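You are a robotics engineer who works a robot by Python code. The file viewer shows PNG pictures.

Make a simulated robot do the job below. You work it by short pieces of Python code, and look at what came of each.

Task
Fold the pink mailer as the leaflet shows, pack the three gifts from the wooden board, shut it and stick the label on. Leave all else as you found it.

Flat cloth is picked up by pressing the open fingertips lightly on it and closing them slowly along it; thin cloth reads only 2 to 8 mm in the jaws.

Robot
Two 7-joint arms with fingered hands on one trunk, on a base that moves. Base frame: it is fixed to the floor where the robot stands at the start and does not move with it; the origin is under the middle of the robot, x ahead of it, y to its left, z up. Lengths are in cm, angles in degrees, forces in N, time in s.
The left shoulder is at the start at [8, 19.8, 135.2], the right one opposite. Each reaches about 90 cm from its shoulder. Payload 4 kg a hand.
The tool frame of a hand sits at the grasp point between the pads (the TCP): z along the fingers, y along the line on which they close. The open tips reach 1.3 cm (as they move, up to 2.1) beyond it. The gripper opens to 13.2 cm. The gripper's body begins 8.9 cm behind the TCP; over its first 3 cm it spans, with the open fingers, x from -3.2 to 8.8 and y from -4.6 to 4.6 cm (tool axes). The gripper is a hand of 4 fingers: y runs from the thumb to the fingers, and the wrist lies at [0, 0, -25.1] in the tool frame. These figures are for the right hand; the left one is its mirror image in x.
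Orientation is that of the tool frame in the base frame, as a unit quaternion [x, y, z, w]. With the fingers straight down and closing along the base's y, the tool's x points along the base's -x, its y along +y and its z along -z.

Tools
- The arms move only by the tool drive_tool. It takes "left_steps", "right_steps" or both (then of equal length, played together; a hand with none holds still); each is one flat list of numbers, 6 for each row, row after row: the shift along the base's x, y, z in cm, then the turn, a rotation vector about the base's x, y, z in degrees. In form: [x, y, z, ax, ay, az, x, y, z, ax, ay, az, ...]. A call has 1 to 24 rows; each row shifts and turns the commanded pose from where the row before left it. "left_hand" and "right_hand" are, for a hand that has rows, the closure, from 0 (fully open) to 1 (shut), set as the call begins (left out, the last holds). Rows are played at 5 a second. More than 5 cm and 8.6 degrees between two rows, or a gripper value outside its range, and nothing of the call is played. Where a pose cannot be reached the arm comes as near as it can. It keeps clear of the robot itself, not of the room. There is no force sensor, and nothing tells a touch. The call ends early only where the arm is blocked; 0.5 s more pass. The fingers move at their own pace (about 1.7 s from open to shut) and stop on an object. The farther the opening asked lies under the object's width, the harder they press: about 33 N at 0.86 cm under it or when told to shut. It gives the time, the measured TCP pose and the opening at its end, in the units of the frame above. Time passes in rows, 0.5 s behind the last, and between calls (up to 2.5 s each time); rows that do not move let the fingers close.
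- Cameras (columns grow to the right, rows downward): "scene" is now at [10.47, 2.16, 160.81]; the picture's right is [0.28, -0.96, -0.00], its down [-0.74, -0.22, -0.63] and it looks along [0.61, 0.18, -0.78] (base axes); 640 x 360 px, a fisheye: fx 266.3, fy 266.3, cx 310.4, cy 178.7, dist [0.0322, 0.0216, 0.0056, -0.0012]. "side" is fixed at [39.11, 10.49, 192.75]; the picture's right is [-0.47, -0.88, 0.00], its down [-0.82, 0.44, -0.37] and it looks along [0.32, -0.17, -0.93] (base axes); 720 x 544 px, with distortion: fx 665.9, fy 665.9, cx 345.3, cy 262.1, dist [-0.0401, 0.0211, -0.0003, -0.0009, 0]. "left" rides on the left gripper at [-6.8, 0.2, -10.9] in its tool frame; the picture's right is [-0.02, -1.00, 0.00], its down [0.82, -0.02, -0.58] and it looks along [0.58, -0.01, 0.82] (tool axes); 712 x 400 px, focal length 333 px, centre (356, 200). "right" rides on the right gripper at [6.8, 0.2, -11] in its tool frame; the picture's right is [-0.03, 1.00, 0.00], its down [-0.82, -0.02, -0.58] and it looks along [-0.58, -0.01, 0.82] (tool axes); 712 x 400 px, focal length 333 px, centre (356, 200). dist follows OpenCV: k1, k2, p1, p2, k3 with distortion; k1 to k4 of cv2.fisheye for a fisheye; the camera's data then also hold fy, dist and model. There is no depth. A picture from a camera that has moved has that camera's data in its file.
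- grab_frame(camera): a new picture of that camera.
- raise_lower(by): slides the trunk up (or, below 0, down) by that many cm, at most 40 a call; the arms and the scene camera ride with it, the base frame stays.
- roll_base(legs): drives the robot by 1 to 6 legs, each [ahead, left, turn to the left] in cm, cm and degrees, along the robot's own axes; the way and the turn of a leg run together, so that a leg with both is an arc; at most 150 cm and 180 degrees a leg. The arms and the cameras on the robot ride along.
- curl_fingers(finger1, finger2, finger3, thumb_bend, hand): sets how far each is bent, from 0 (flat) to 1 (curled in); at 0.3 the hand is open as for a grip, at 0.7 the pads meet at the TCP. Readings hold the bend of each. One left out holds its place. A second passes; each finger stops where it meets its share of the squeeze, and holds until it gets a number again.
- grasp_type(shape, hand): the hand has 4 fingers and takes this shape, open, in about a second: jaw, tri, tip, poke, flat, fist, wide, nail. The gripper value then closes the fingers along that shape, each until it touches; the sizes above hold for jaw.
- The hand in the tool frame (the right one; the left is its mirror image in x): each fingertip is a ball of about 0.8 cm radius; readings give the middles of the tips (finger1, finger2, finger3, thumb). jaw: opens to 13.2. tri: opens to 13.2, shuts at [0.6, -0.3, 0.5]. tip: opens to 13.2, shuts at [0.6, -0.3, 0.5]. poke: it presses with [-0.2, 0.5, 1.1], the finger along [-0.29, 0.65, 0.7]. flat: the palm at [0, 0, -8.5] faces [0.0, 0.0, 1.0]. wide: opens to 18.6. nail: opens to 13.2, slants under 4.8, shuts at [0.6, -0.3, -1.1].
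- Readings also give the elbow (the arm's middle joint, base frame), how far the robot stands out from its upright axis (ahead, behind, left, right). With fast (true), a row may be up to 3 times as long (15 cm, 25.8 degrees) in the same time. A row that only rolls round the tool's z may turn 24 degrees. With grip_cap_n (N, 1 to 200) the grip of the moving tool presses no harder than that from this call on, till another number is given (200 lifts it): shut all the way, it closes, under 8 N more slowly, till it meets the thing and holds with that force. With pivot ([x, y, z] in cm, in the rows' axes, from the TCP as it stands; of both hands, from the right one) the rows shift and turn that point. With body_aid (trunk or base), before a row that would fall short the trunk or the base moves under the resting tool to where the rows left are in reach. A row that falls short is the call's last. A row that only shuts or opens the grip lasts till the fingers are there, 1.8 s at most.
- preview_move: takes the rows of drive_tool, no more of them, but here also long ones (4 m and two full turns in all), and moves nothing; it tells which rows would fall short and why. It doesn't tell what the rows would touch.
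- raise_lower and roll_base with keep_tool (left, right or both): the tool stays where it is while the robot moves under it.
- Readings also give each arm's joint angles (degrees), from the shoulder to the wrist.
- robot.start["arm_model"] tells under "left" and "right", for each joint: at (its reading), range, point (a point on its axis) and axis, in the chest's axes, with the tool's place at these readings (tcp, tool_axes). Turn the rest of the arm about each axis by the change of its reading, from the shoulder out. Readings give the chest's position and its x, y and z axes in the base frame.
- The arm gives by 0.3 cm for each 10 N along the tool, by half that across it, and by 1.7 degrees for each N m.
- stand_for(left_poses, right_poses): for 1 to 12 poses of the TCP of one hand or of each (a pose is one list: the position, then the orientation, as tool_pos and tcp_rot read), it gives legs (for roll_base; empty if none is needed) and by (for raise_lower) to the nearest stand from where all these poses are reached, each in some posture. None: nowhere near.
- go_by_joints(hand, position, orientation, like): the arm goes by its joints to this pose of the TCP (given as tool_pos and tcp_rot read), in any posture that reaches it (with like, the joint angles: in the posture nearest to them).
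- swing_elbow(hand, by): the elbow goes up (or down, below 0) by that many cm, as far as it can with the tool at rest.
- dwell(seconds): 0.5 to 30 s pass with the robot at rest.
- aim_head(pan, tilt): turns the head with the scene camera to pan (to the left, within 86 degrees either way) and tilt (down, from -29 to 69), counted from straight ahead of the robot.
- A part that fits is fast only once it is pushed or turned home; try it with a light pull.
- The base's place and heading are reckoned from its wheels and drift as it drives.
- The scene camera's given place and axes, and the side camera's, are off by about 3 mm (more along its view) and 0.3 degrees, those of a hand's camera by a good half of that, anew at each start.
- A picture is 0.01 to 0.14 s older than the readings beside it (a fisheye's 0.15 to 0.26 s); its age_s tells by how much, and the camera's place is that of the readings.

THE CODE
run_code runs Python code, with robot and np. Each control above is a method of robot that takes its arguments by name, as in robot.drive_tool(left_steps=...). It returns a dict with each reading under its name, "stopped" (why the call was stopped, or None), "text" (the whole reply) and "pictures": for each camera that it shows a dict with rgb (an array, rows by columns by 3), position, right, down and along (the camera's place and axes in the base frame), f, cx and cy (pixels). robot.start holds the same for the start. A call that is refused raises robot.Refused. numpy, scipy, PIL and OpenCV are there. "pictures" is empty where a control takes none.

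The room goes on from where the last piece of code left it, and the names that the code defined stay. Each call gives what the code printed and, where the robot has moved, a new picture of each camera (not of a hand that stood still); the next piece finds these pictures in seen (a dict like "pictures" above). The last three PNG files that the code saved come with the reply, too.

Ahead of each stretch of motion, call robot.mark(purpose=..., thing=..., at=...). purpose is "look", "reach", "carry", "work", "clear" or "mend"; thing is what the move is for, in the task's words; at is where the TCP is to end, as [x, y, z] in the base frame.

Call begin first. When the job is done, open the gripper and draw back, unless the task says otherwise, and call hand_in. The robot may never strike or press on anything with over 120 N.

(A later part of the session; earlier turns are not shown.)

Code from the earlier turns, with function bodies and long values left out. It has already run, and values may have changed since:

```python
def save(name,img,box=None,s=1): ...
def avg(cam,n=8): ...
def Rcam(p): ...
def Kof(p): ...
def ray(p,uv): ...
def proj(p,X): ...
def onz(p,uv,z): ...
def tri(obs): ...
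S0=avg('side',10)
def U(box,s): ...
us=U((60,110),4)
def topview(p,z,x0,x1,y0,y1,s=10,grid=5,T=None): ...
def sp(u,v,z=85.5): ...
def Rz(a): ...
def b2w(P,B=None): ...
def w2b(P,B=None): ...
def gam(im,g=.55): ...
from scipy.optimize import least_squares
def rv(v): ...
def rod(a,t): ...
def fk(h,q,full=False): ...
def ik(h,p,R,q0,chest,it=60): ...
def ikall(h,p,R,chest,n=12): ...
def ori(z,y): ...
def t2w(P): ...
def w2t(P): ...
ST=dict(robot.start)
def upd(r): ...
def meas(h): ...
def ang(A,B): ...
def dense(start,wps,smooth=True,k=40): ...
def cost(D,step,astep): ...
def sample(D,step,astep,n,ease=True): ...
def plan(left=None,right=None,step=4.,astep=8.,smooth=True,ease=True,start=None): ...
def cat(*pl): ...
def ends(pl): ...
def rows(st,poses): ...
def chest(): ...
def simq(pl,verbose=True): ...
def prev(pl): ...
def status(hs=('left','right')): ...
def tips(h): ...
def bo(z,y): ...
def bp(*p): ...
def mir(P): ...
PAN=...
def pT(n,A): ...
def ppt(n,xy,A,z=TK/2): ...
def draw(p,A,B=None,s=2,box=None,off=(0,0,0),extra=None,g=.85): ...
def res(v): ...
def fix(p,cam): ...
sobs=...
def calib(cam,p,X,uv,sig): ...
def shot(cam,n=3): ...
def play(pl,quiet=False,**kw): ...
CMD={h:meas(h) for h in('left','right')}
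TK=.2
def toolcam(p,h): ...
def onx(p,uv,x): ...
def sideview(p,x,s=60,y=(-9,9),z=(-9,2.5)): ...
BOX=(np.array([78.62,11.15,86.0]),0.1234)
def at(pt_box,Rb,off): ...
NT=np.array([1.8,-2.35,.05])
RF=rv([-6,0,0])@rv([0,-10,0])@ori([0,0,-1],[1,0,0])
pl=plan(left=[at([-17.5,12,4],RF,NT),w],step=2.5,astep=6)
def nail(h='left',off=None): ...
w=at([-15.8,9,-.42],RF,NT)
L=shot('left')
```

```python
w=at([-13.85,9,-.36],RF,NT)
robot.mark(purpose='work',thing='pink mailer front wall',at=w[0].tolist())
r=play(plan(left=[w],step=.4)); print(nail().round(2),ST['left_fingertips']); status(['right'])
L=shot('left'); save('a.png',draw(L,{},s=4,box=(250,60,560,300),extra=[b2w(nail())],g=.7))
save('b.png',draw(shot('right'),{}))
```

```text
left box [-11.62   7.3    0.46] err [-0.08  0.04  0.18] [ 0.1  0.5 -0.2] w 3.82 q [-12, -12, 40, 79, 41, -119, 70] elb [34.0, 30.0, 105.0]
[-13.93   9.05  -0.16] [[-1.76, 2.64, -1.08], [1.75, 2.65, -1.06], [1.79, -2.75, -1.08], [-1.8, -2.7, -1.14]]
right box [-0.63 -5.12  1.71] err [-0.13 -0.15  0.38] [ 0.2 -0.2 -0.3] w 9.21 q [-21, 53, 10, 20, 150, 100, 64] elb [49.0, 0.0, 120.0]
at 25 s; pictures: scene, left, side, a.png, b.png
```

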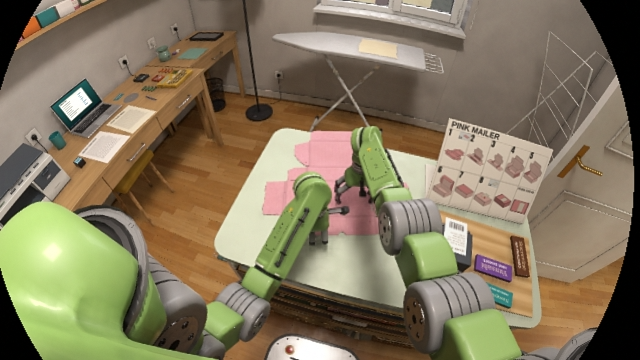

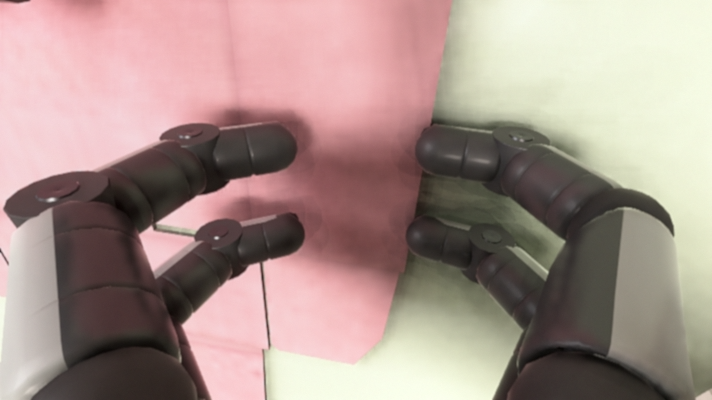

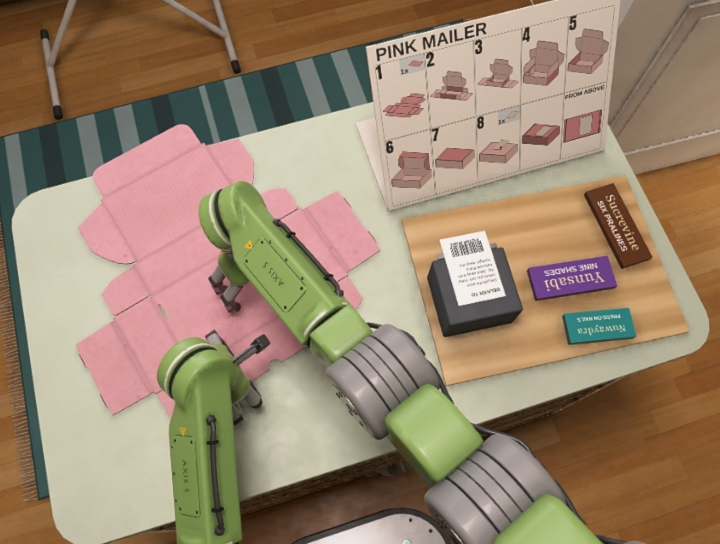

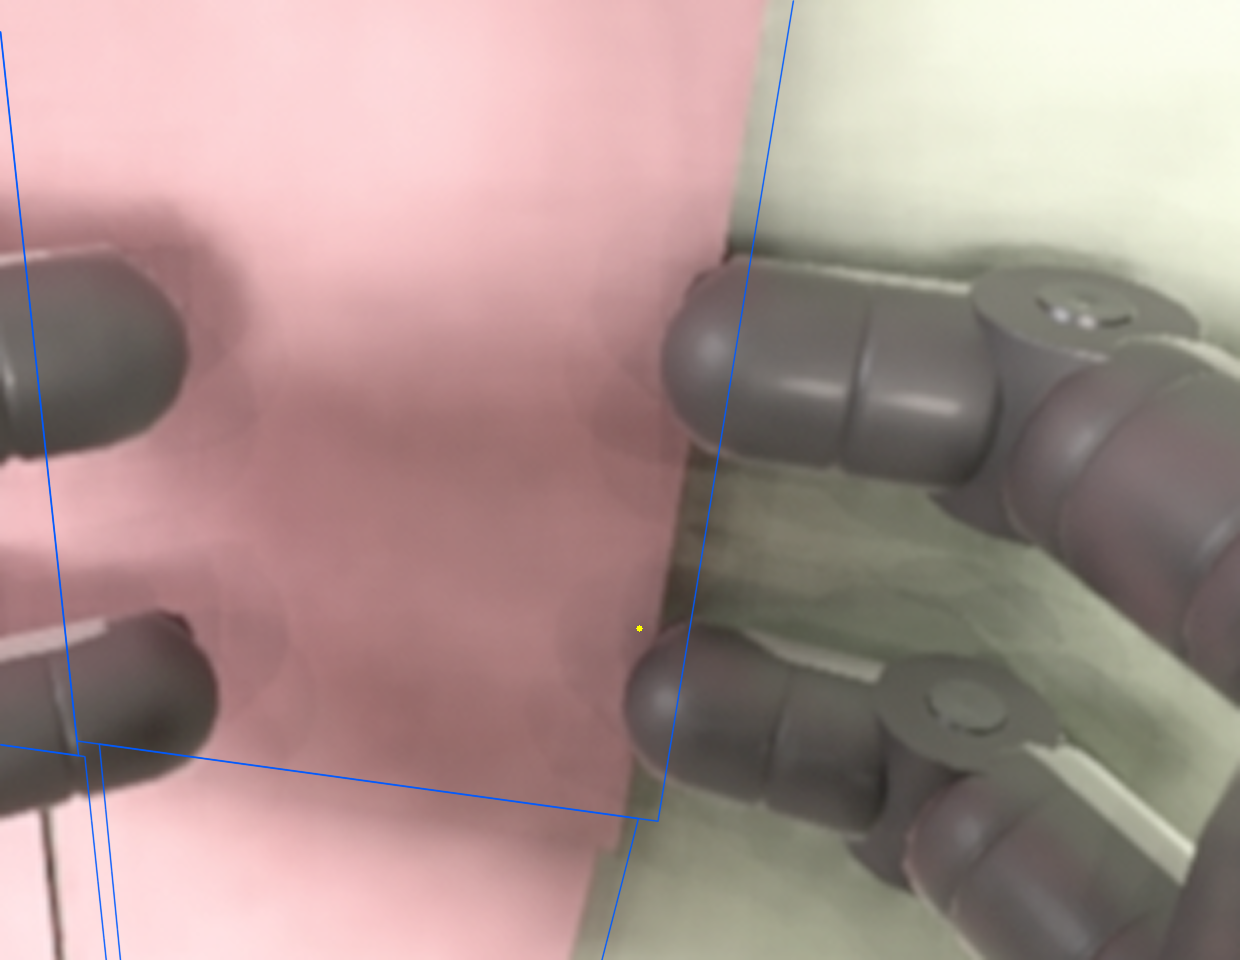

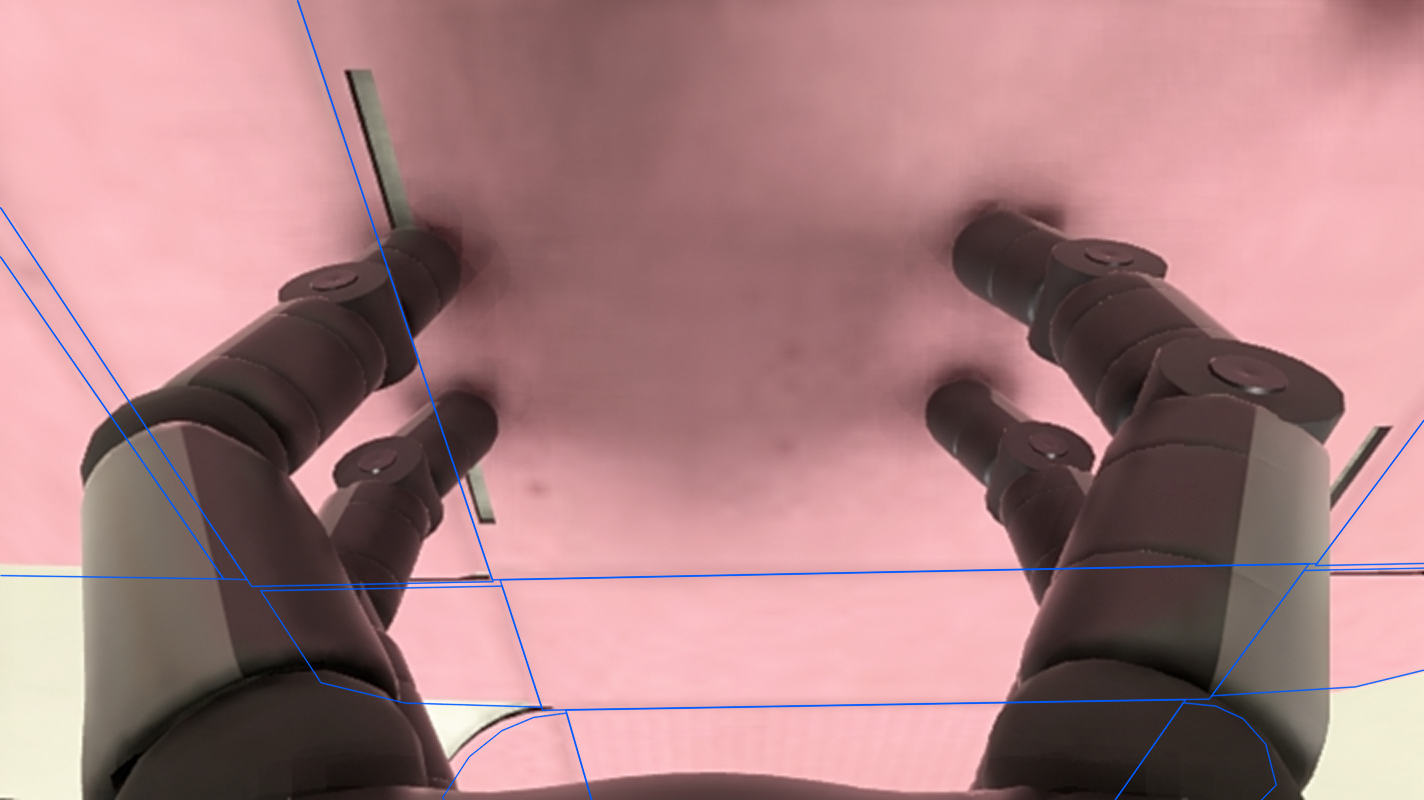

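```python
wp=[at([-13.85+h*h/13.8+.25*min(1,(h+.3)/1.2),9,h-.1],RF,NT) for h in(0,.4,.8,1.3,1.8)]
robot.mark(purpose='work',thing='pink mailer front wall',at=wp[-1][0].tolist())
r=play(plan(left=wp,step=.35)); print(nail().round(2),ST['left_fingertips'])
L=shot('left'); save('a.png',draw(L,{},s=4,box=(250,60,560,300),extra=[b2w(nail())],g=.7))
save('b.png',draw(L,{}))
```

```text
left box [-10.96   7.11   2.22] err [ 0.1  -0.14 -0.12] [-0.   0.2 -0.3] w 3.64 q [-12, -11, 42, 80, 44, -124, 73] elb [35.0, 30.0, 106.0]
[-13.26   8.87   1.58] [[-1.76, 2.64, -1.08], [1.75, 2.65, -1.06], [1.79, -2.59, -1.11], [-1.8, -2.7, -1.14]]
at 27 s; pictures: scene, left, side, a.png, b.png
```

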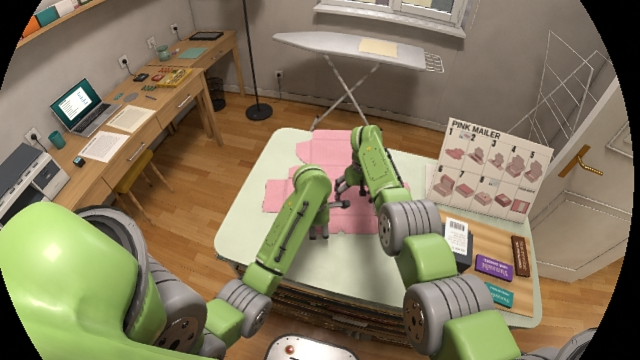

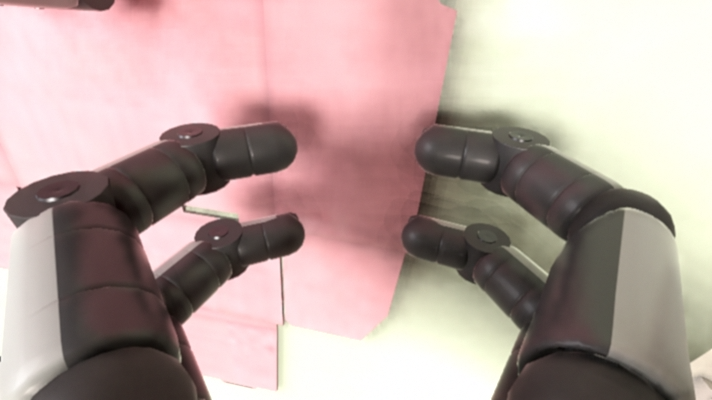

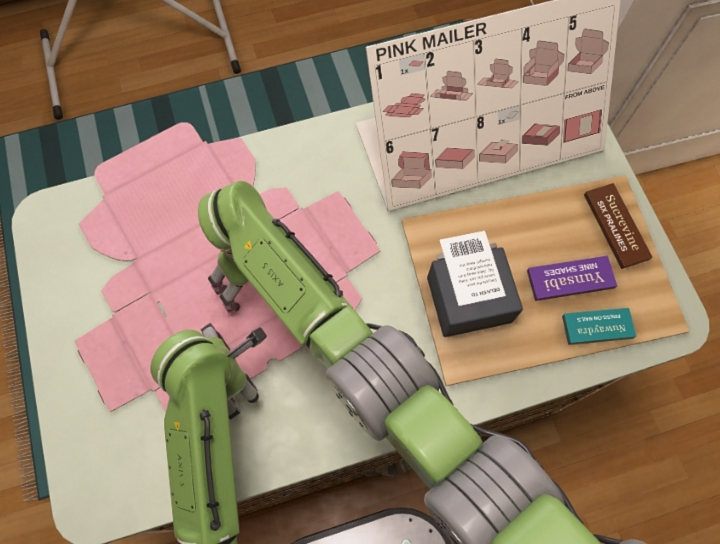

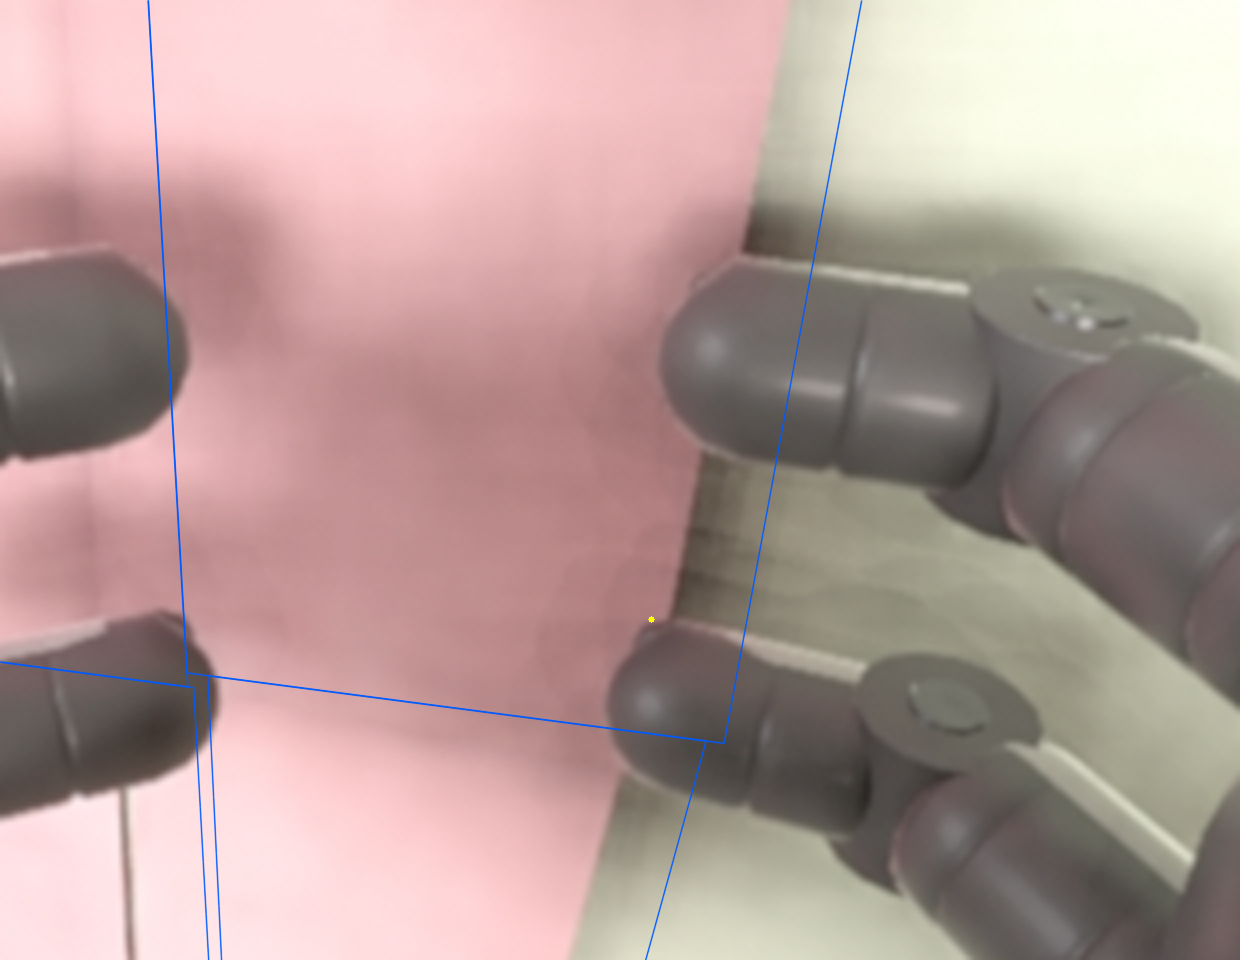

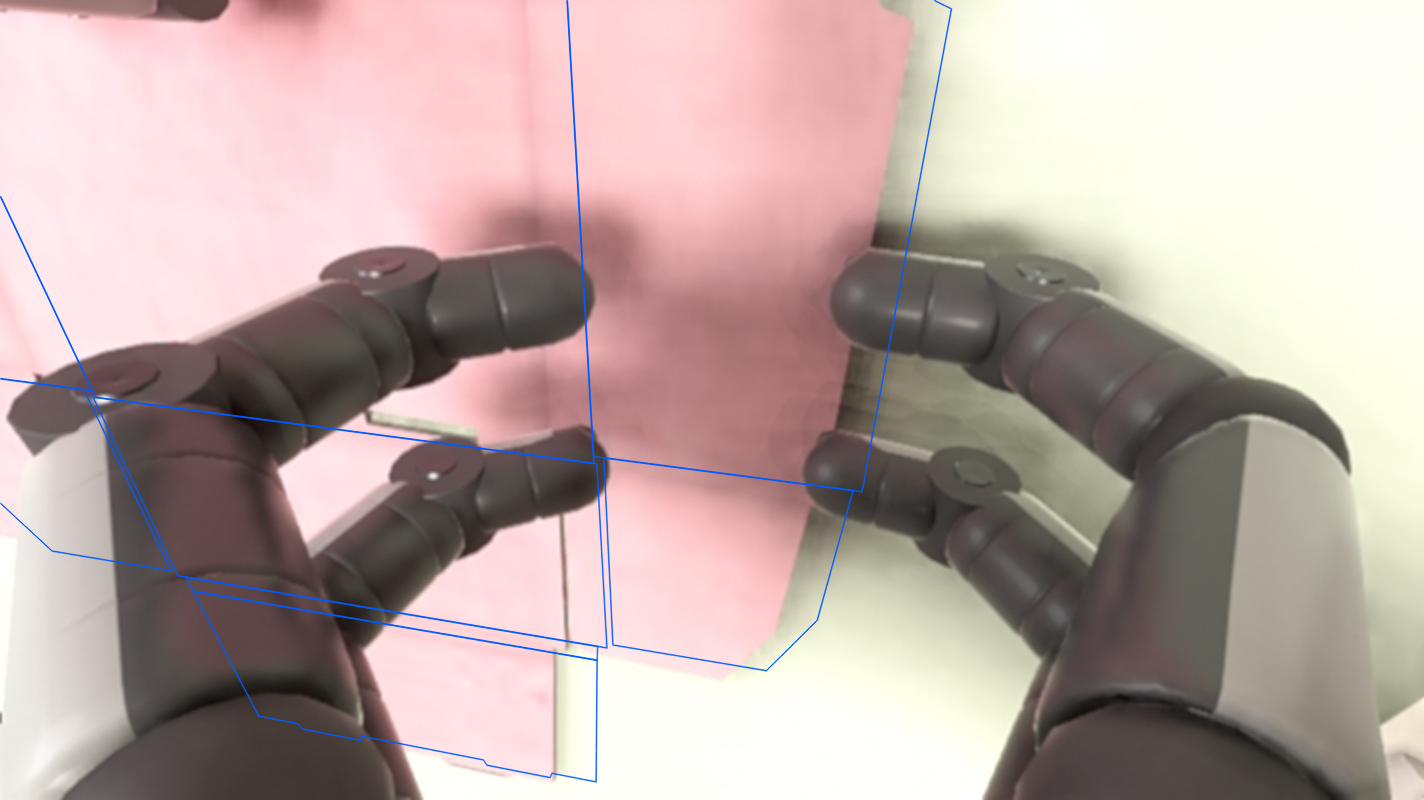

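```python
from scipy.ndimage import map_coordinates, gaussian_filter
def onhinge(a,b,hp,ax):
    n=np.array([-ax[1],ax[0]]); return abs((np.array(a)-hp)@n)<.01 and abs((np.array(b)-hp)@n)<.01
EDG=[]
for n,(par,hp,ax,ol) in PAN.items():
    hs=([(hp,ax)] if par else [])+[(v[1],v[2]) for v in PAN.values() if v[0]==n]
    for i in range(len(ol)):
        a,b=np.array(ol[i]),np.array(ol[(i+1)%len(ol)])
        if any(onhinge(a,b,np.array(h_),x_) for h_,x_ in hs): continue
        l=np.linalg.norm(b-a)
        if l<.9: continue
        k=max(1,int(l/.8))
        for t in (np.arange(k)+.5)/k: EDG.append((n,a+(b-a)*t,(b-a)/l))
EN=np.array([e[0] for e in EDG]); EP=np.array([e[1] for e in EDG]); ED=np.array([e[2] for e in EDG])
def epts(A,B,d=0):
    X=np.zeros((len(EP),3))
    for n in PAN:
        m=EN==n
        if m.any(): X[m]=ppt(n,EP[m]+d*ED[m],A)
    return b2w(X,B)
def pink(p):
    if 'pk' not in p:
        f=gaussian_filter(p['rgb'].astype(float),(.6,.6,0)); p['pk']=((f[...,0]-f[...,1])+.8*(f[...,2]-f[...,1]))/(f.sum(2)+60); p['lum']=f.sum(2)/3
    return p['pk']
def fit(pics,A,B,free=(),pose=True,rngs=(8,5,3),only=None,freez=False):
    A=dict(A); free=list(free)
    def unpack(v):
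        A2=dict(A); A2.update(dict(zip(free,v[4:]))); return A2,(B[0]+v[:3],B[1]+np.radians(v[3]))
    v=np.r_[0,0,0,0,[A.get(k,0) for k in free]].astype(float); v0=v.copy()
    sig=np.r_[[2 if pose else .001]*2,1 if freez else .001,5 if pose else .001,[40]*len(free)]
    for rg in rngs:
        M=[]; A2,B2=unpack(v); X=epts(A2,B2); X2=epts(A2,B2,.2)
        for p in pics:
            pk=pink(p); u=proj(p,X); t=proj(p,X2)-u; t/=np.linalg.norm(t,axis=1,keepdims=True)+1e-9; nr=np.c_[-t[:,1],t[:,0]]
            dist=(X-p['position'])@p['along']; sc=np.clip(p['f']/np.maximum(dist,1)/6,.6,3)
            H,W=pk.shape; ok=(dist>3)&(u[:,0]>6)&(u[:,0]<W-6)&(u[:,1]>4)&(u[:,1]<H-4)
            if only: ok&=np.isin(EN,only)
            ss=np.linspace(-1,1,41)[None]*(rg*sc)[:,None]; q=u[:,None]+ss[...,None]*nr[:,None]
            g=lambda im,o: map_coordinates(im,[(q+o*nr[:,None])[...,1],(q+o*nr[:,None])[...,0]],order=1,mode='nearest')
            gr=np.abs(g(pk,1.)-g(pk,-1.)); j=gr.argmax(1); ar=np.arange(len(j))
            a,b=g(pk,2.5)[ar,j],g(pk,-2.5)[ar,j]; la,lb=g(p['lum'],3.)[ar,j],g(p['lum'],-3.)[ar,j]
            ok&=(gr[ar,j]>.025)&(np.maximum(a,b)>.06)&(np.minimum(a,b)<.045)&(np.minimum(la,lb)>70)&(j>0)&(j<40)&(np.minimum(a,b)>-.1)
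            M.append((p,ok,q[ar,j][ok],nr[ok],sc[ok]))
        def r(v):
            A2,B2=unpack(v); X=epts(A2,B2)
            return np.r_[np.concatenate([((proj(p,X[ok])-q)*nr).sum(1)/sc for p,ok,q,nr,sc in M if ok.any()]),(v-v0)/sig]
        s=least_squares(r,v,loss='cauchy',f_scale=max(.5,rg/6),x_scale=np.minimum(sig,1)); v=s.x
    A2,B2=unpack(v); print('fit n',[int(m[1].sum()) for m in M],'med',np.median(np.abs(s.fun)).round(2),'dpose',(v[:3]@Rz(B[1])).round(2),v[3].round(2),{k:round(A2[k],1) for k in free})
    return A2,B2
S=shot('side'); C=shot('scene',5)
ANG={}
ANG,BOX=fit([S],{},BOX,rngs=(12,8,5,3))
A_,B_=fit([L],ANG,BOX,free=['front'],pose=False)
A_,B_=fit([S],ANG,BOX,free=['front'],pose=False)
save('a.png',draw(L,{'front':0})); save('b.png',draw(L,{'front':14})); save('c.png',draw(S,{},s=3,box=(40,110,420,460)))
```

```text
fit n [156] med 0.26 dpose [ 0.51 -0.1   0.  ] -2.35 {}
fit n [14] med 0.29 dpose [0. 0. 0.] -0.0 {'front': np.float64(3.6)}
fit n [156] med 0.3 dpose [-0.  0.  0.] 0.0 {'front': np.float64(0.5)}
at 27 s; pictures: a.png, b.png, c.png
```

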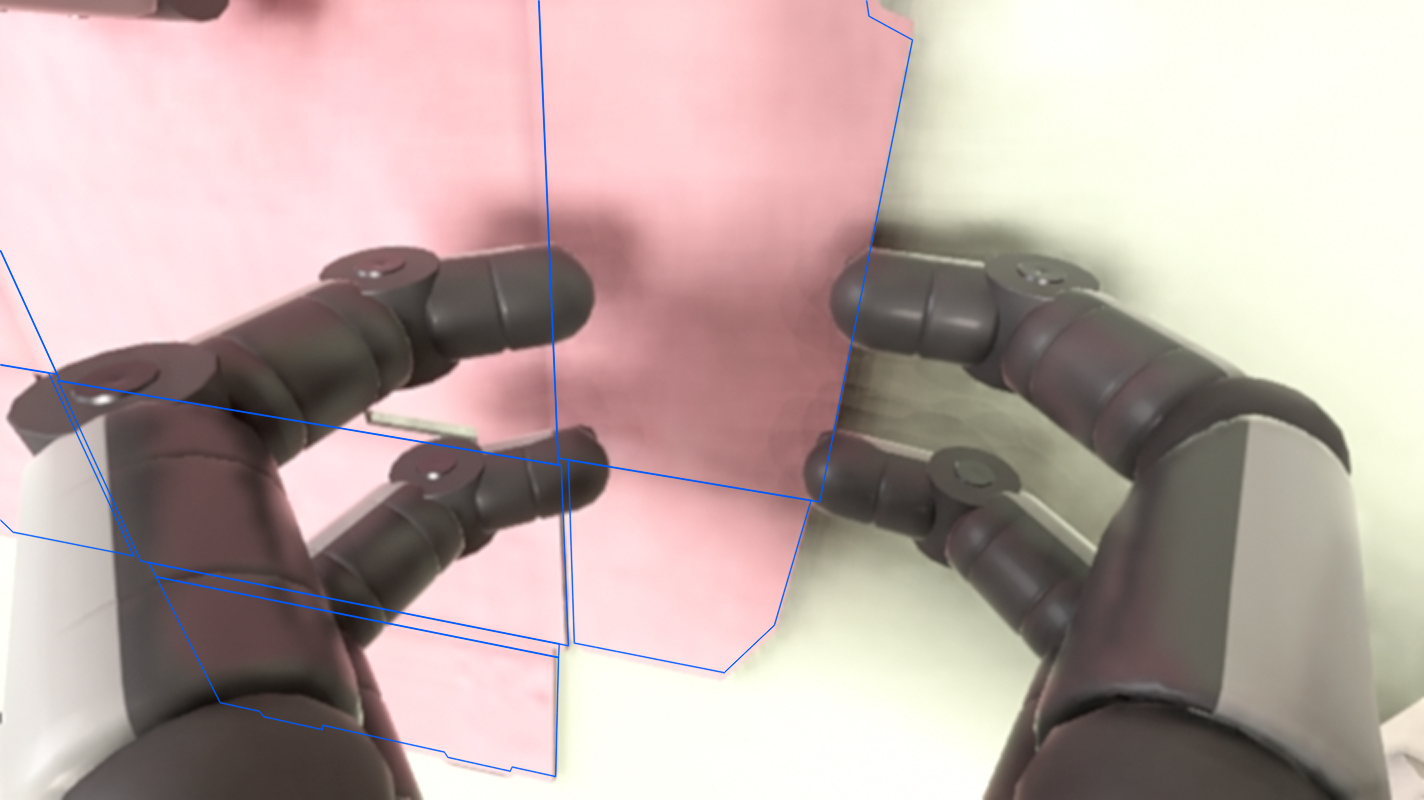

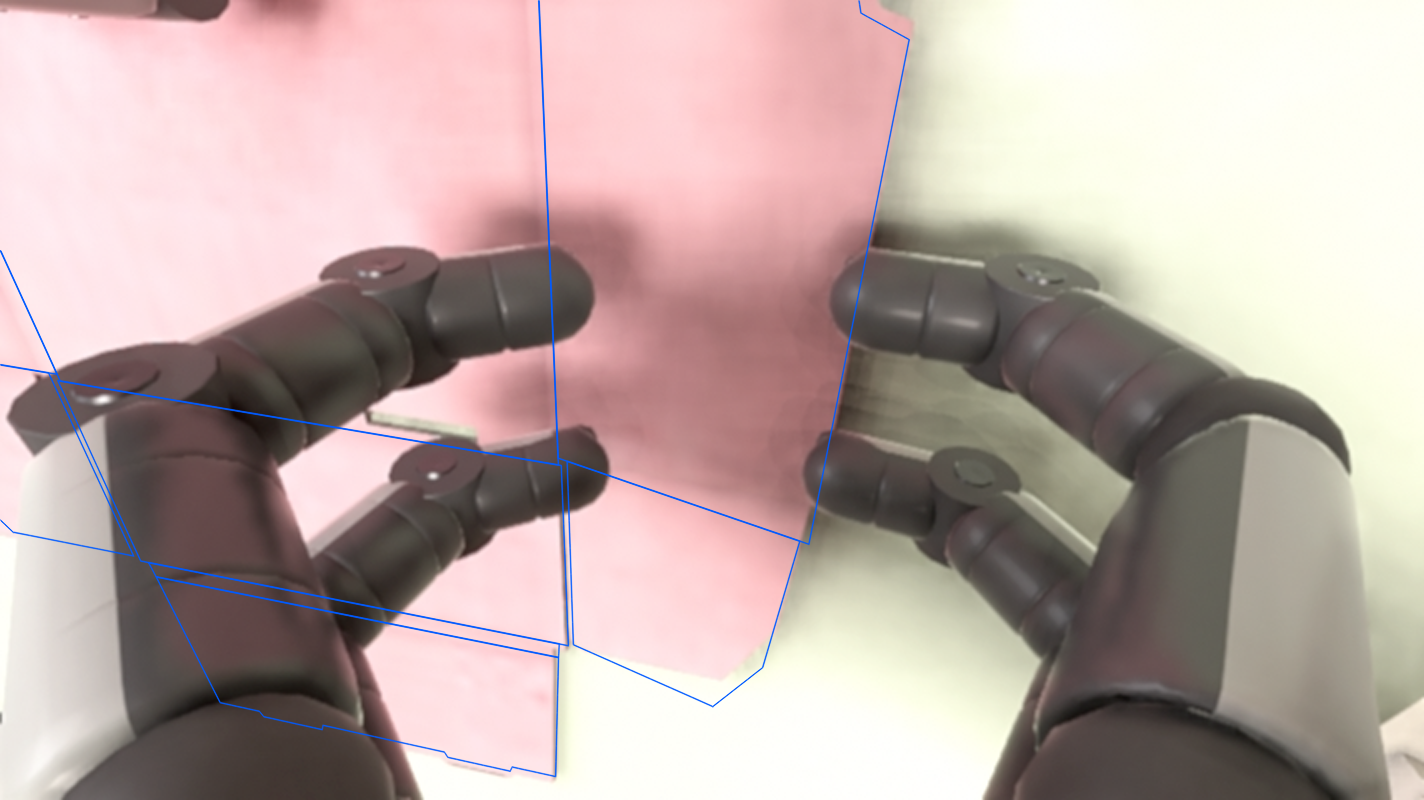

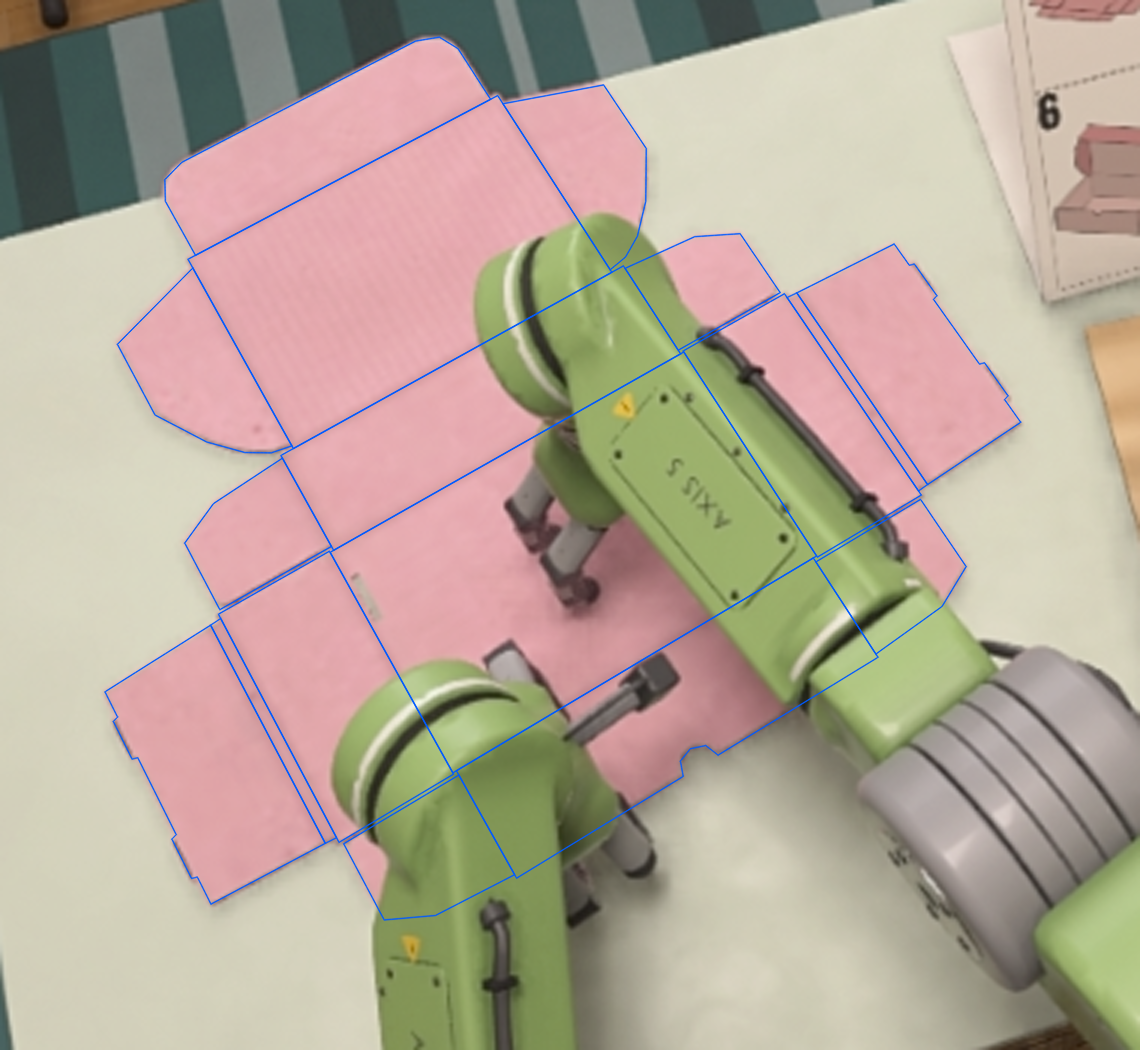

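```python
NT=np.array([1.8,-2.2,.05])
robot.mark(purpose='mend',thing='pink mailer front wall',at=(CMD['right'][0]-[0,0,.8]).tolist())
r=play(plan(right=[(CMD['right'][0]-[0,0,.85],None)],step=.45))
RF=rv([-5,0,0])@rv([0,-6,0])@ori([0,0,-1],[1,0,0])
w=at([-13.95,8.5,-.5],RF,NT)
robot.mark(purpose='mend',thing='pink mailer front wall',at=w[0].tolist())
r=play(plan(left=[at([-15.1,8.7,1.0],RF,NT),at([-15.2,8.5,-.3],RF,NT),at([-14.7,8.5,-.5],RF,NT),w],step=.45,smooth=False)); print(nail().round(2),ST['left_fingertips']); status(['right'])
La=shot('left'); S=shot('side'); _,Bn=fit([S],{},BOX)
save('a.png',draw(La,{},Bn,s=4,box=(250,100,560,390),extra=[b2w(nail())],g=.8))
```

```text
right box [-0.78 -5.02  1.56] err [ 0.02 -0.11  1.08] [ 0.2 -0.5 -0.3] w 9.17 q [-21, 55, 9, 18, 150, 98, 64] elb [49.0, 1.0, 121.0]
left box [-11.93   6.64   0.08] err [-0.16 -0.09  0.14] [ 0.1  0.3 -0.3] w 3.83 q [-11, -7, 40, 74, 45, -124, 70] elb [36.0, 30.0, 106.0]
[-14.1    8.42  -0.34] [[-1.76, 2.64, -1.08], [1.75, 2.65, -1.06], [1.83, -2.82, -1.13], [-1.75, -2.87, -0.98]]
right box [-0.79 -5.13  1.71] err [ 0.01 -0.22  1.23] [ 0.1 -0.7 -0.4] w 9.34 q [-21, 55, 8, 18, 150, 98, 64] elb [50.0, 0.0, 121.0]
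fit n [155] med 0.23 dpose [0.06 0.   0.  ] -0.1 {}
at 30 s; pictures: scene, left, side, a.png
```

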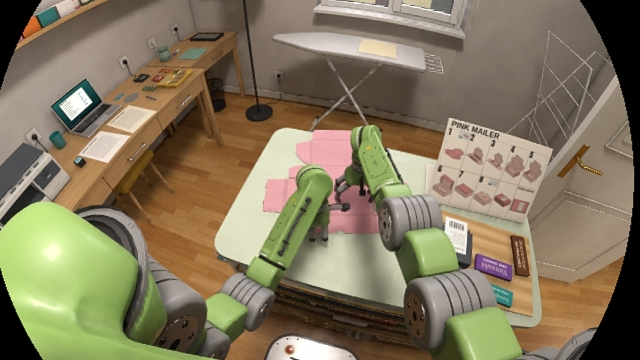

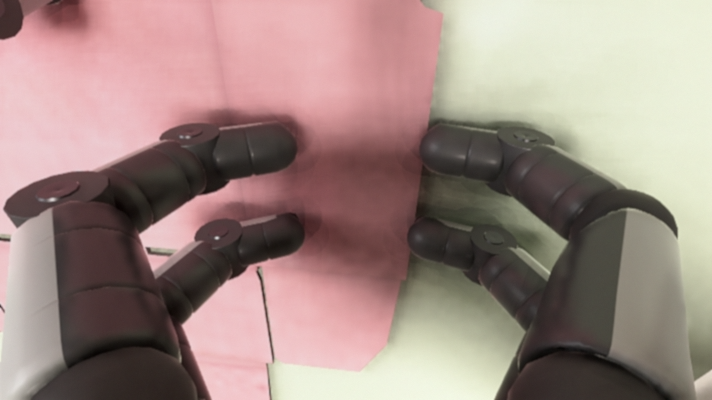

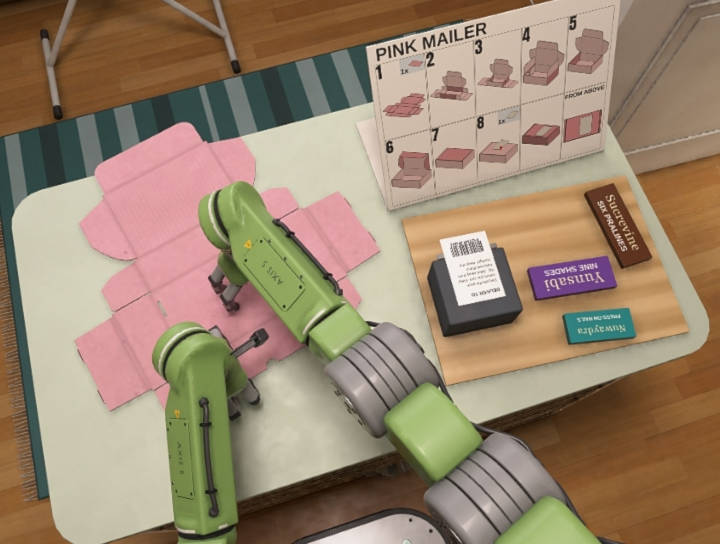

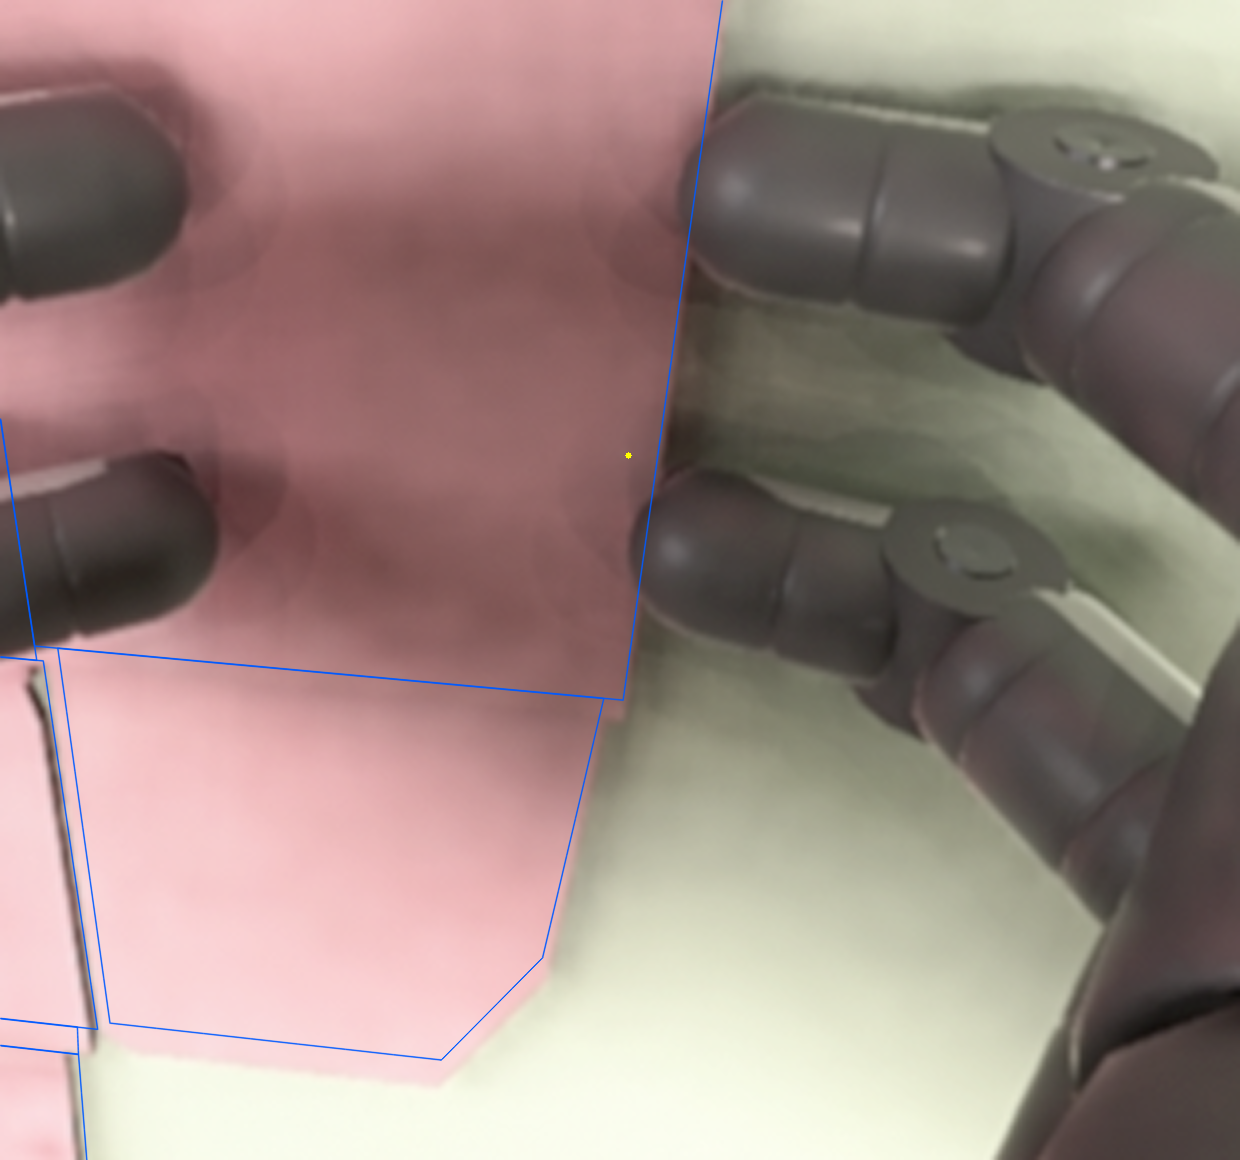

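```python
w=at([-13.9,8.5,.35],RF,NT)
robot.mark(purpose='work',thing='pink mailer front wall',at=w[0].tolist())
r=play(plan(left=[w],step=.25)); print(nail().round(2),ST['left_fingertips'])
Lb=shot('left')
save('a.png',draw(Lb,{},Bn,s=4,box=(250,100,560,390),extra=[b2w(nail())],g=.8))
```

```text
left box [-11.88   6.56   0.7 ] err [-0.17 -0.17 -0.09] [-0.2  0.3 -0.1] w 3.7 q [-11, -8, 41, 74, 46, -125, 71] elb [36.0, 30.0, 106.0]
[-14.07   8.33   0.27] [[-1.76, 2.64, -1.08], [1.75, 2.65, -1.06], [1.84, -2.73, -1.0], [-1.76, -2.61, -1.15]]
at 32 s; pictures: scene, left, side, a.png
```

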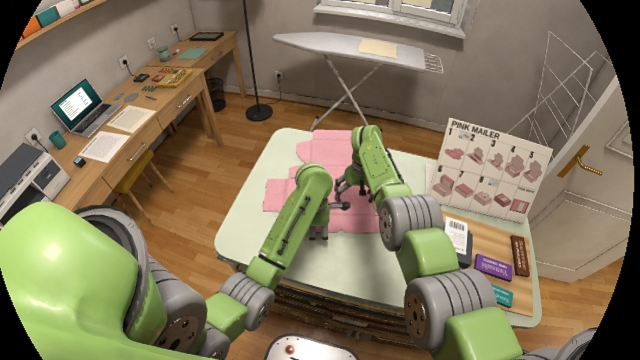

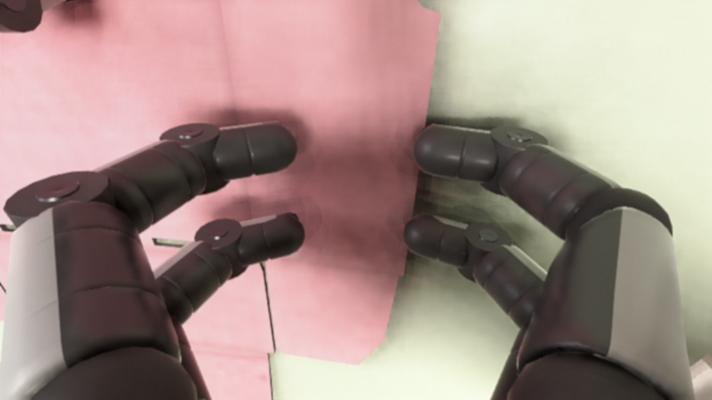

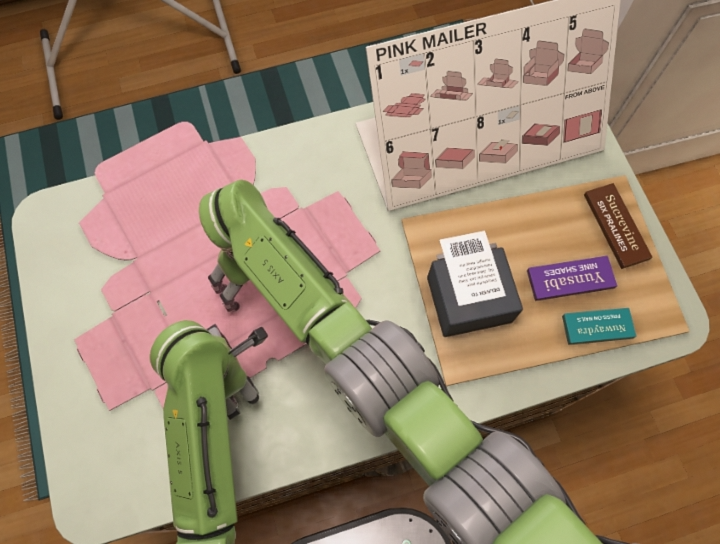

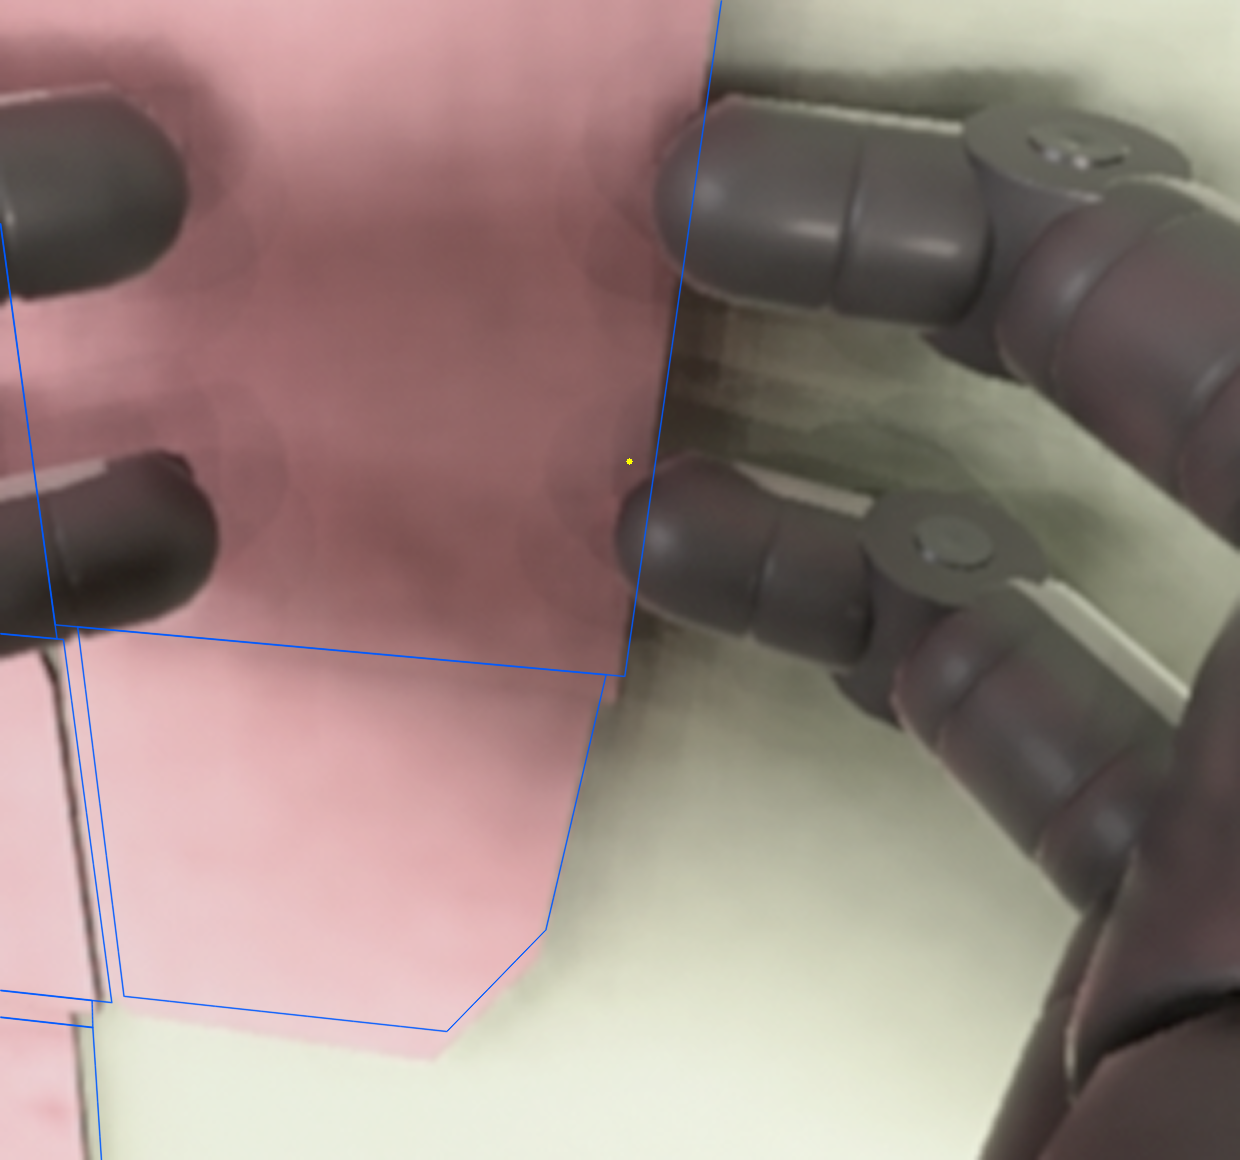

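```python
def arcF(th,r,y=8.5): return [-7.37-r*np.cos(np.radians(th)),y,-.1+r*np.sin(np.radians(th))]
wp=[at(arcF(t,r_),rv([0,(t-4)*.4,0])@RF,NT) for t,r_ in((6,6.42),(10,6.38),(15,6.36),(20,6.35),(25,6.35))]
robot.mark(purpose='work',thing='pink mailer front wall',at=wp[-1][0].tolist())
r=play(plan(left=wp,step=.35)); print(nail().round(2),ST['left_fingertips'])
L=shot('left'); S=shot('side'); A_,Bn=fit([S],{'front':20},BOX,free=['front'])
save('a.png',draw(L,{'front':25},Bn,extra=[b2w(nail())]))
```

```text
left box [-10.79   6.72   2.67] err [ 0.11 -0.01 -0.03] [-0.4 -0.  -0.4] w 3.65 q [-9, -1, 45, 62, 57, -136, 76] elb [40.0, 29.0, 108.0]
[-13.     8.51   2.55] [[-1.76, 2.64, -1.08], [1.75, 2.65, -1.06], [1.82, -2.61, -1.03], [-1.76, -2.61, -1.15]]
fit n [155] med 0.26 dpose [0.25 0.03 0.  ] -0.61 {'front': np.float64(-0.0)}
at 34 s; pictures: scene, left, side, a.png
```

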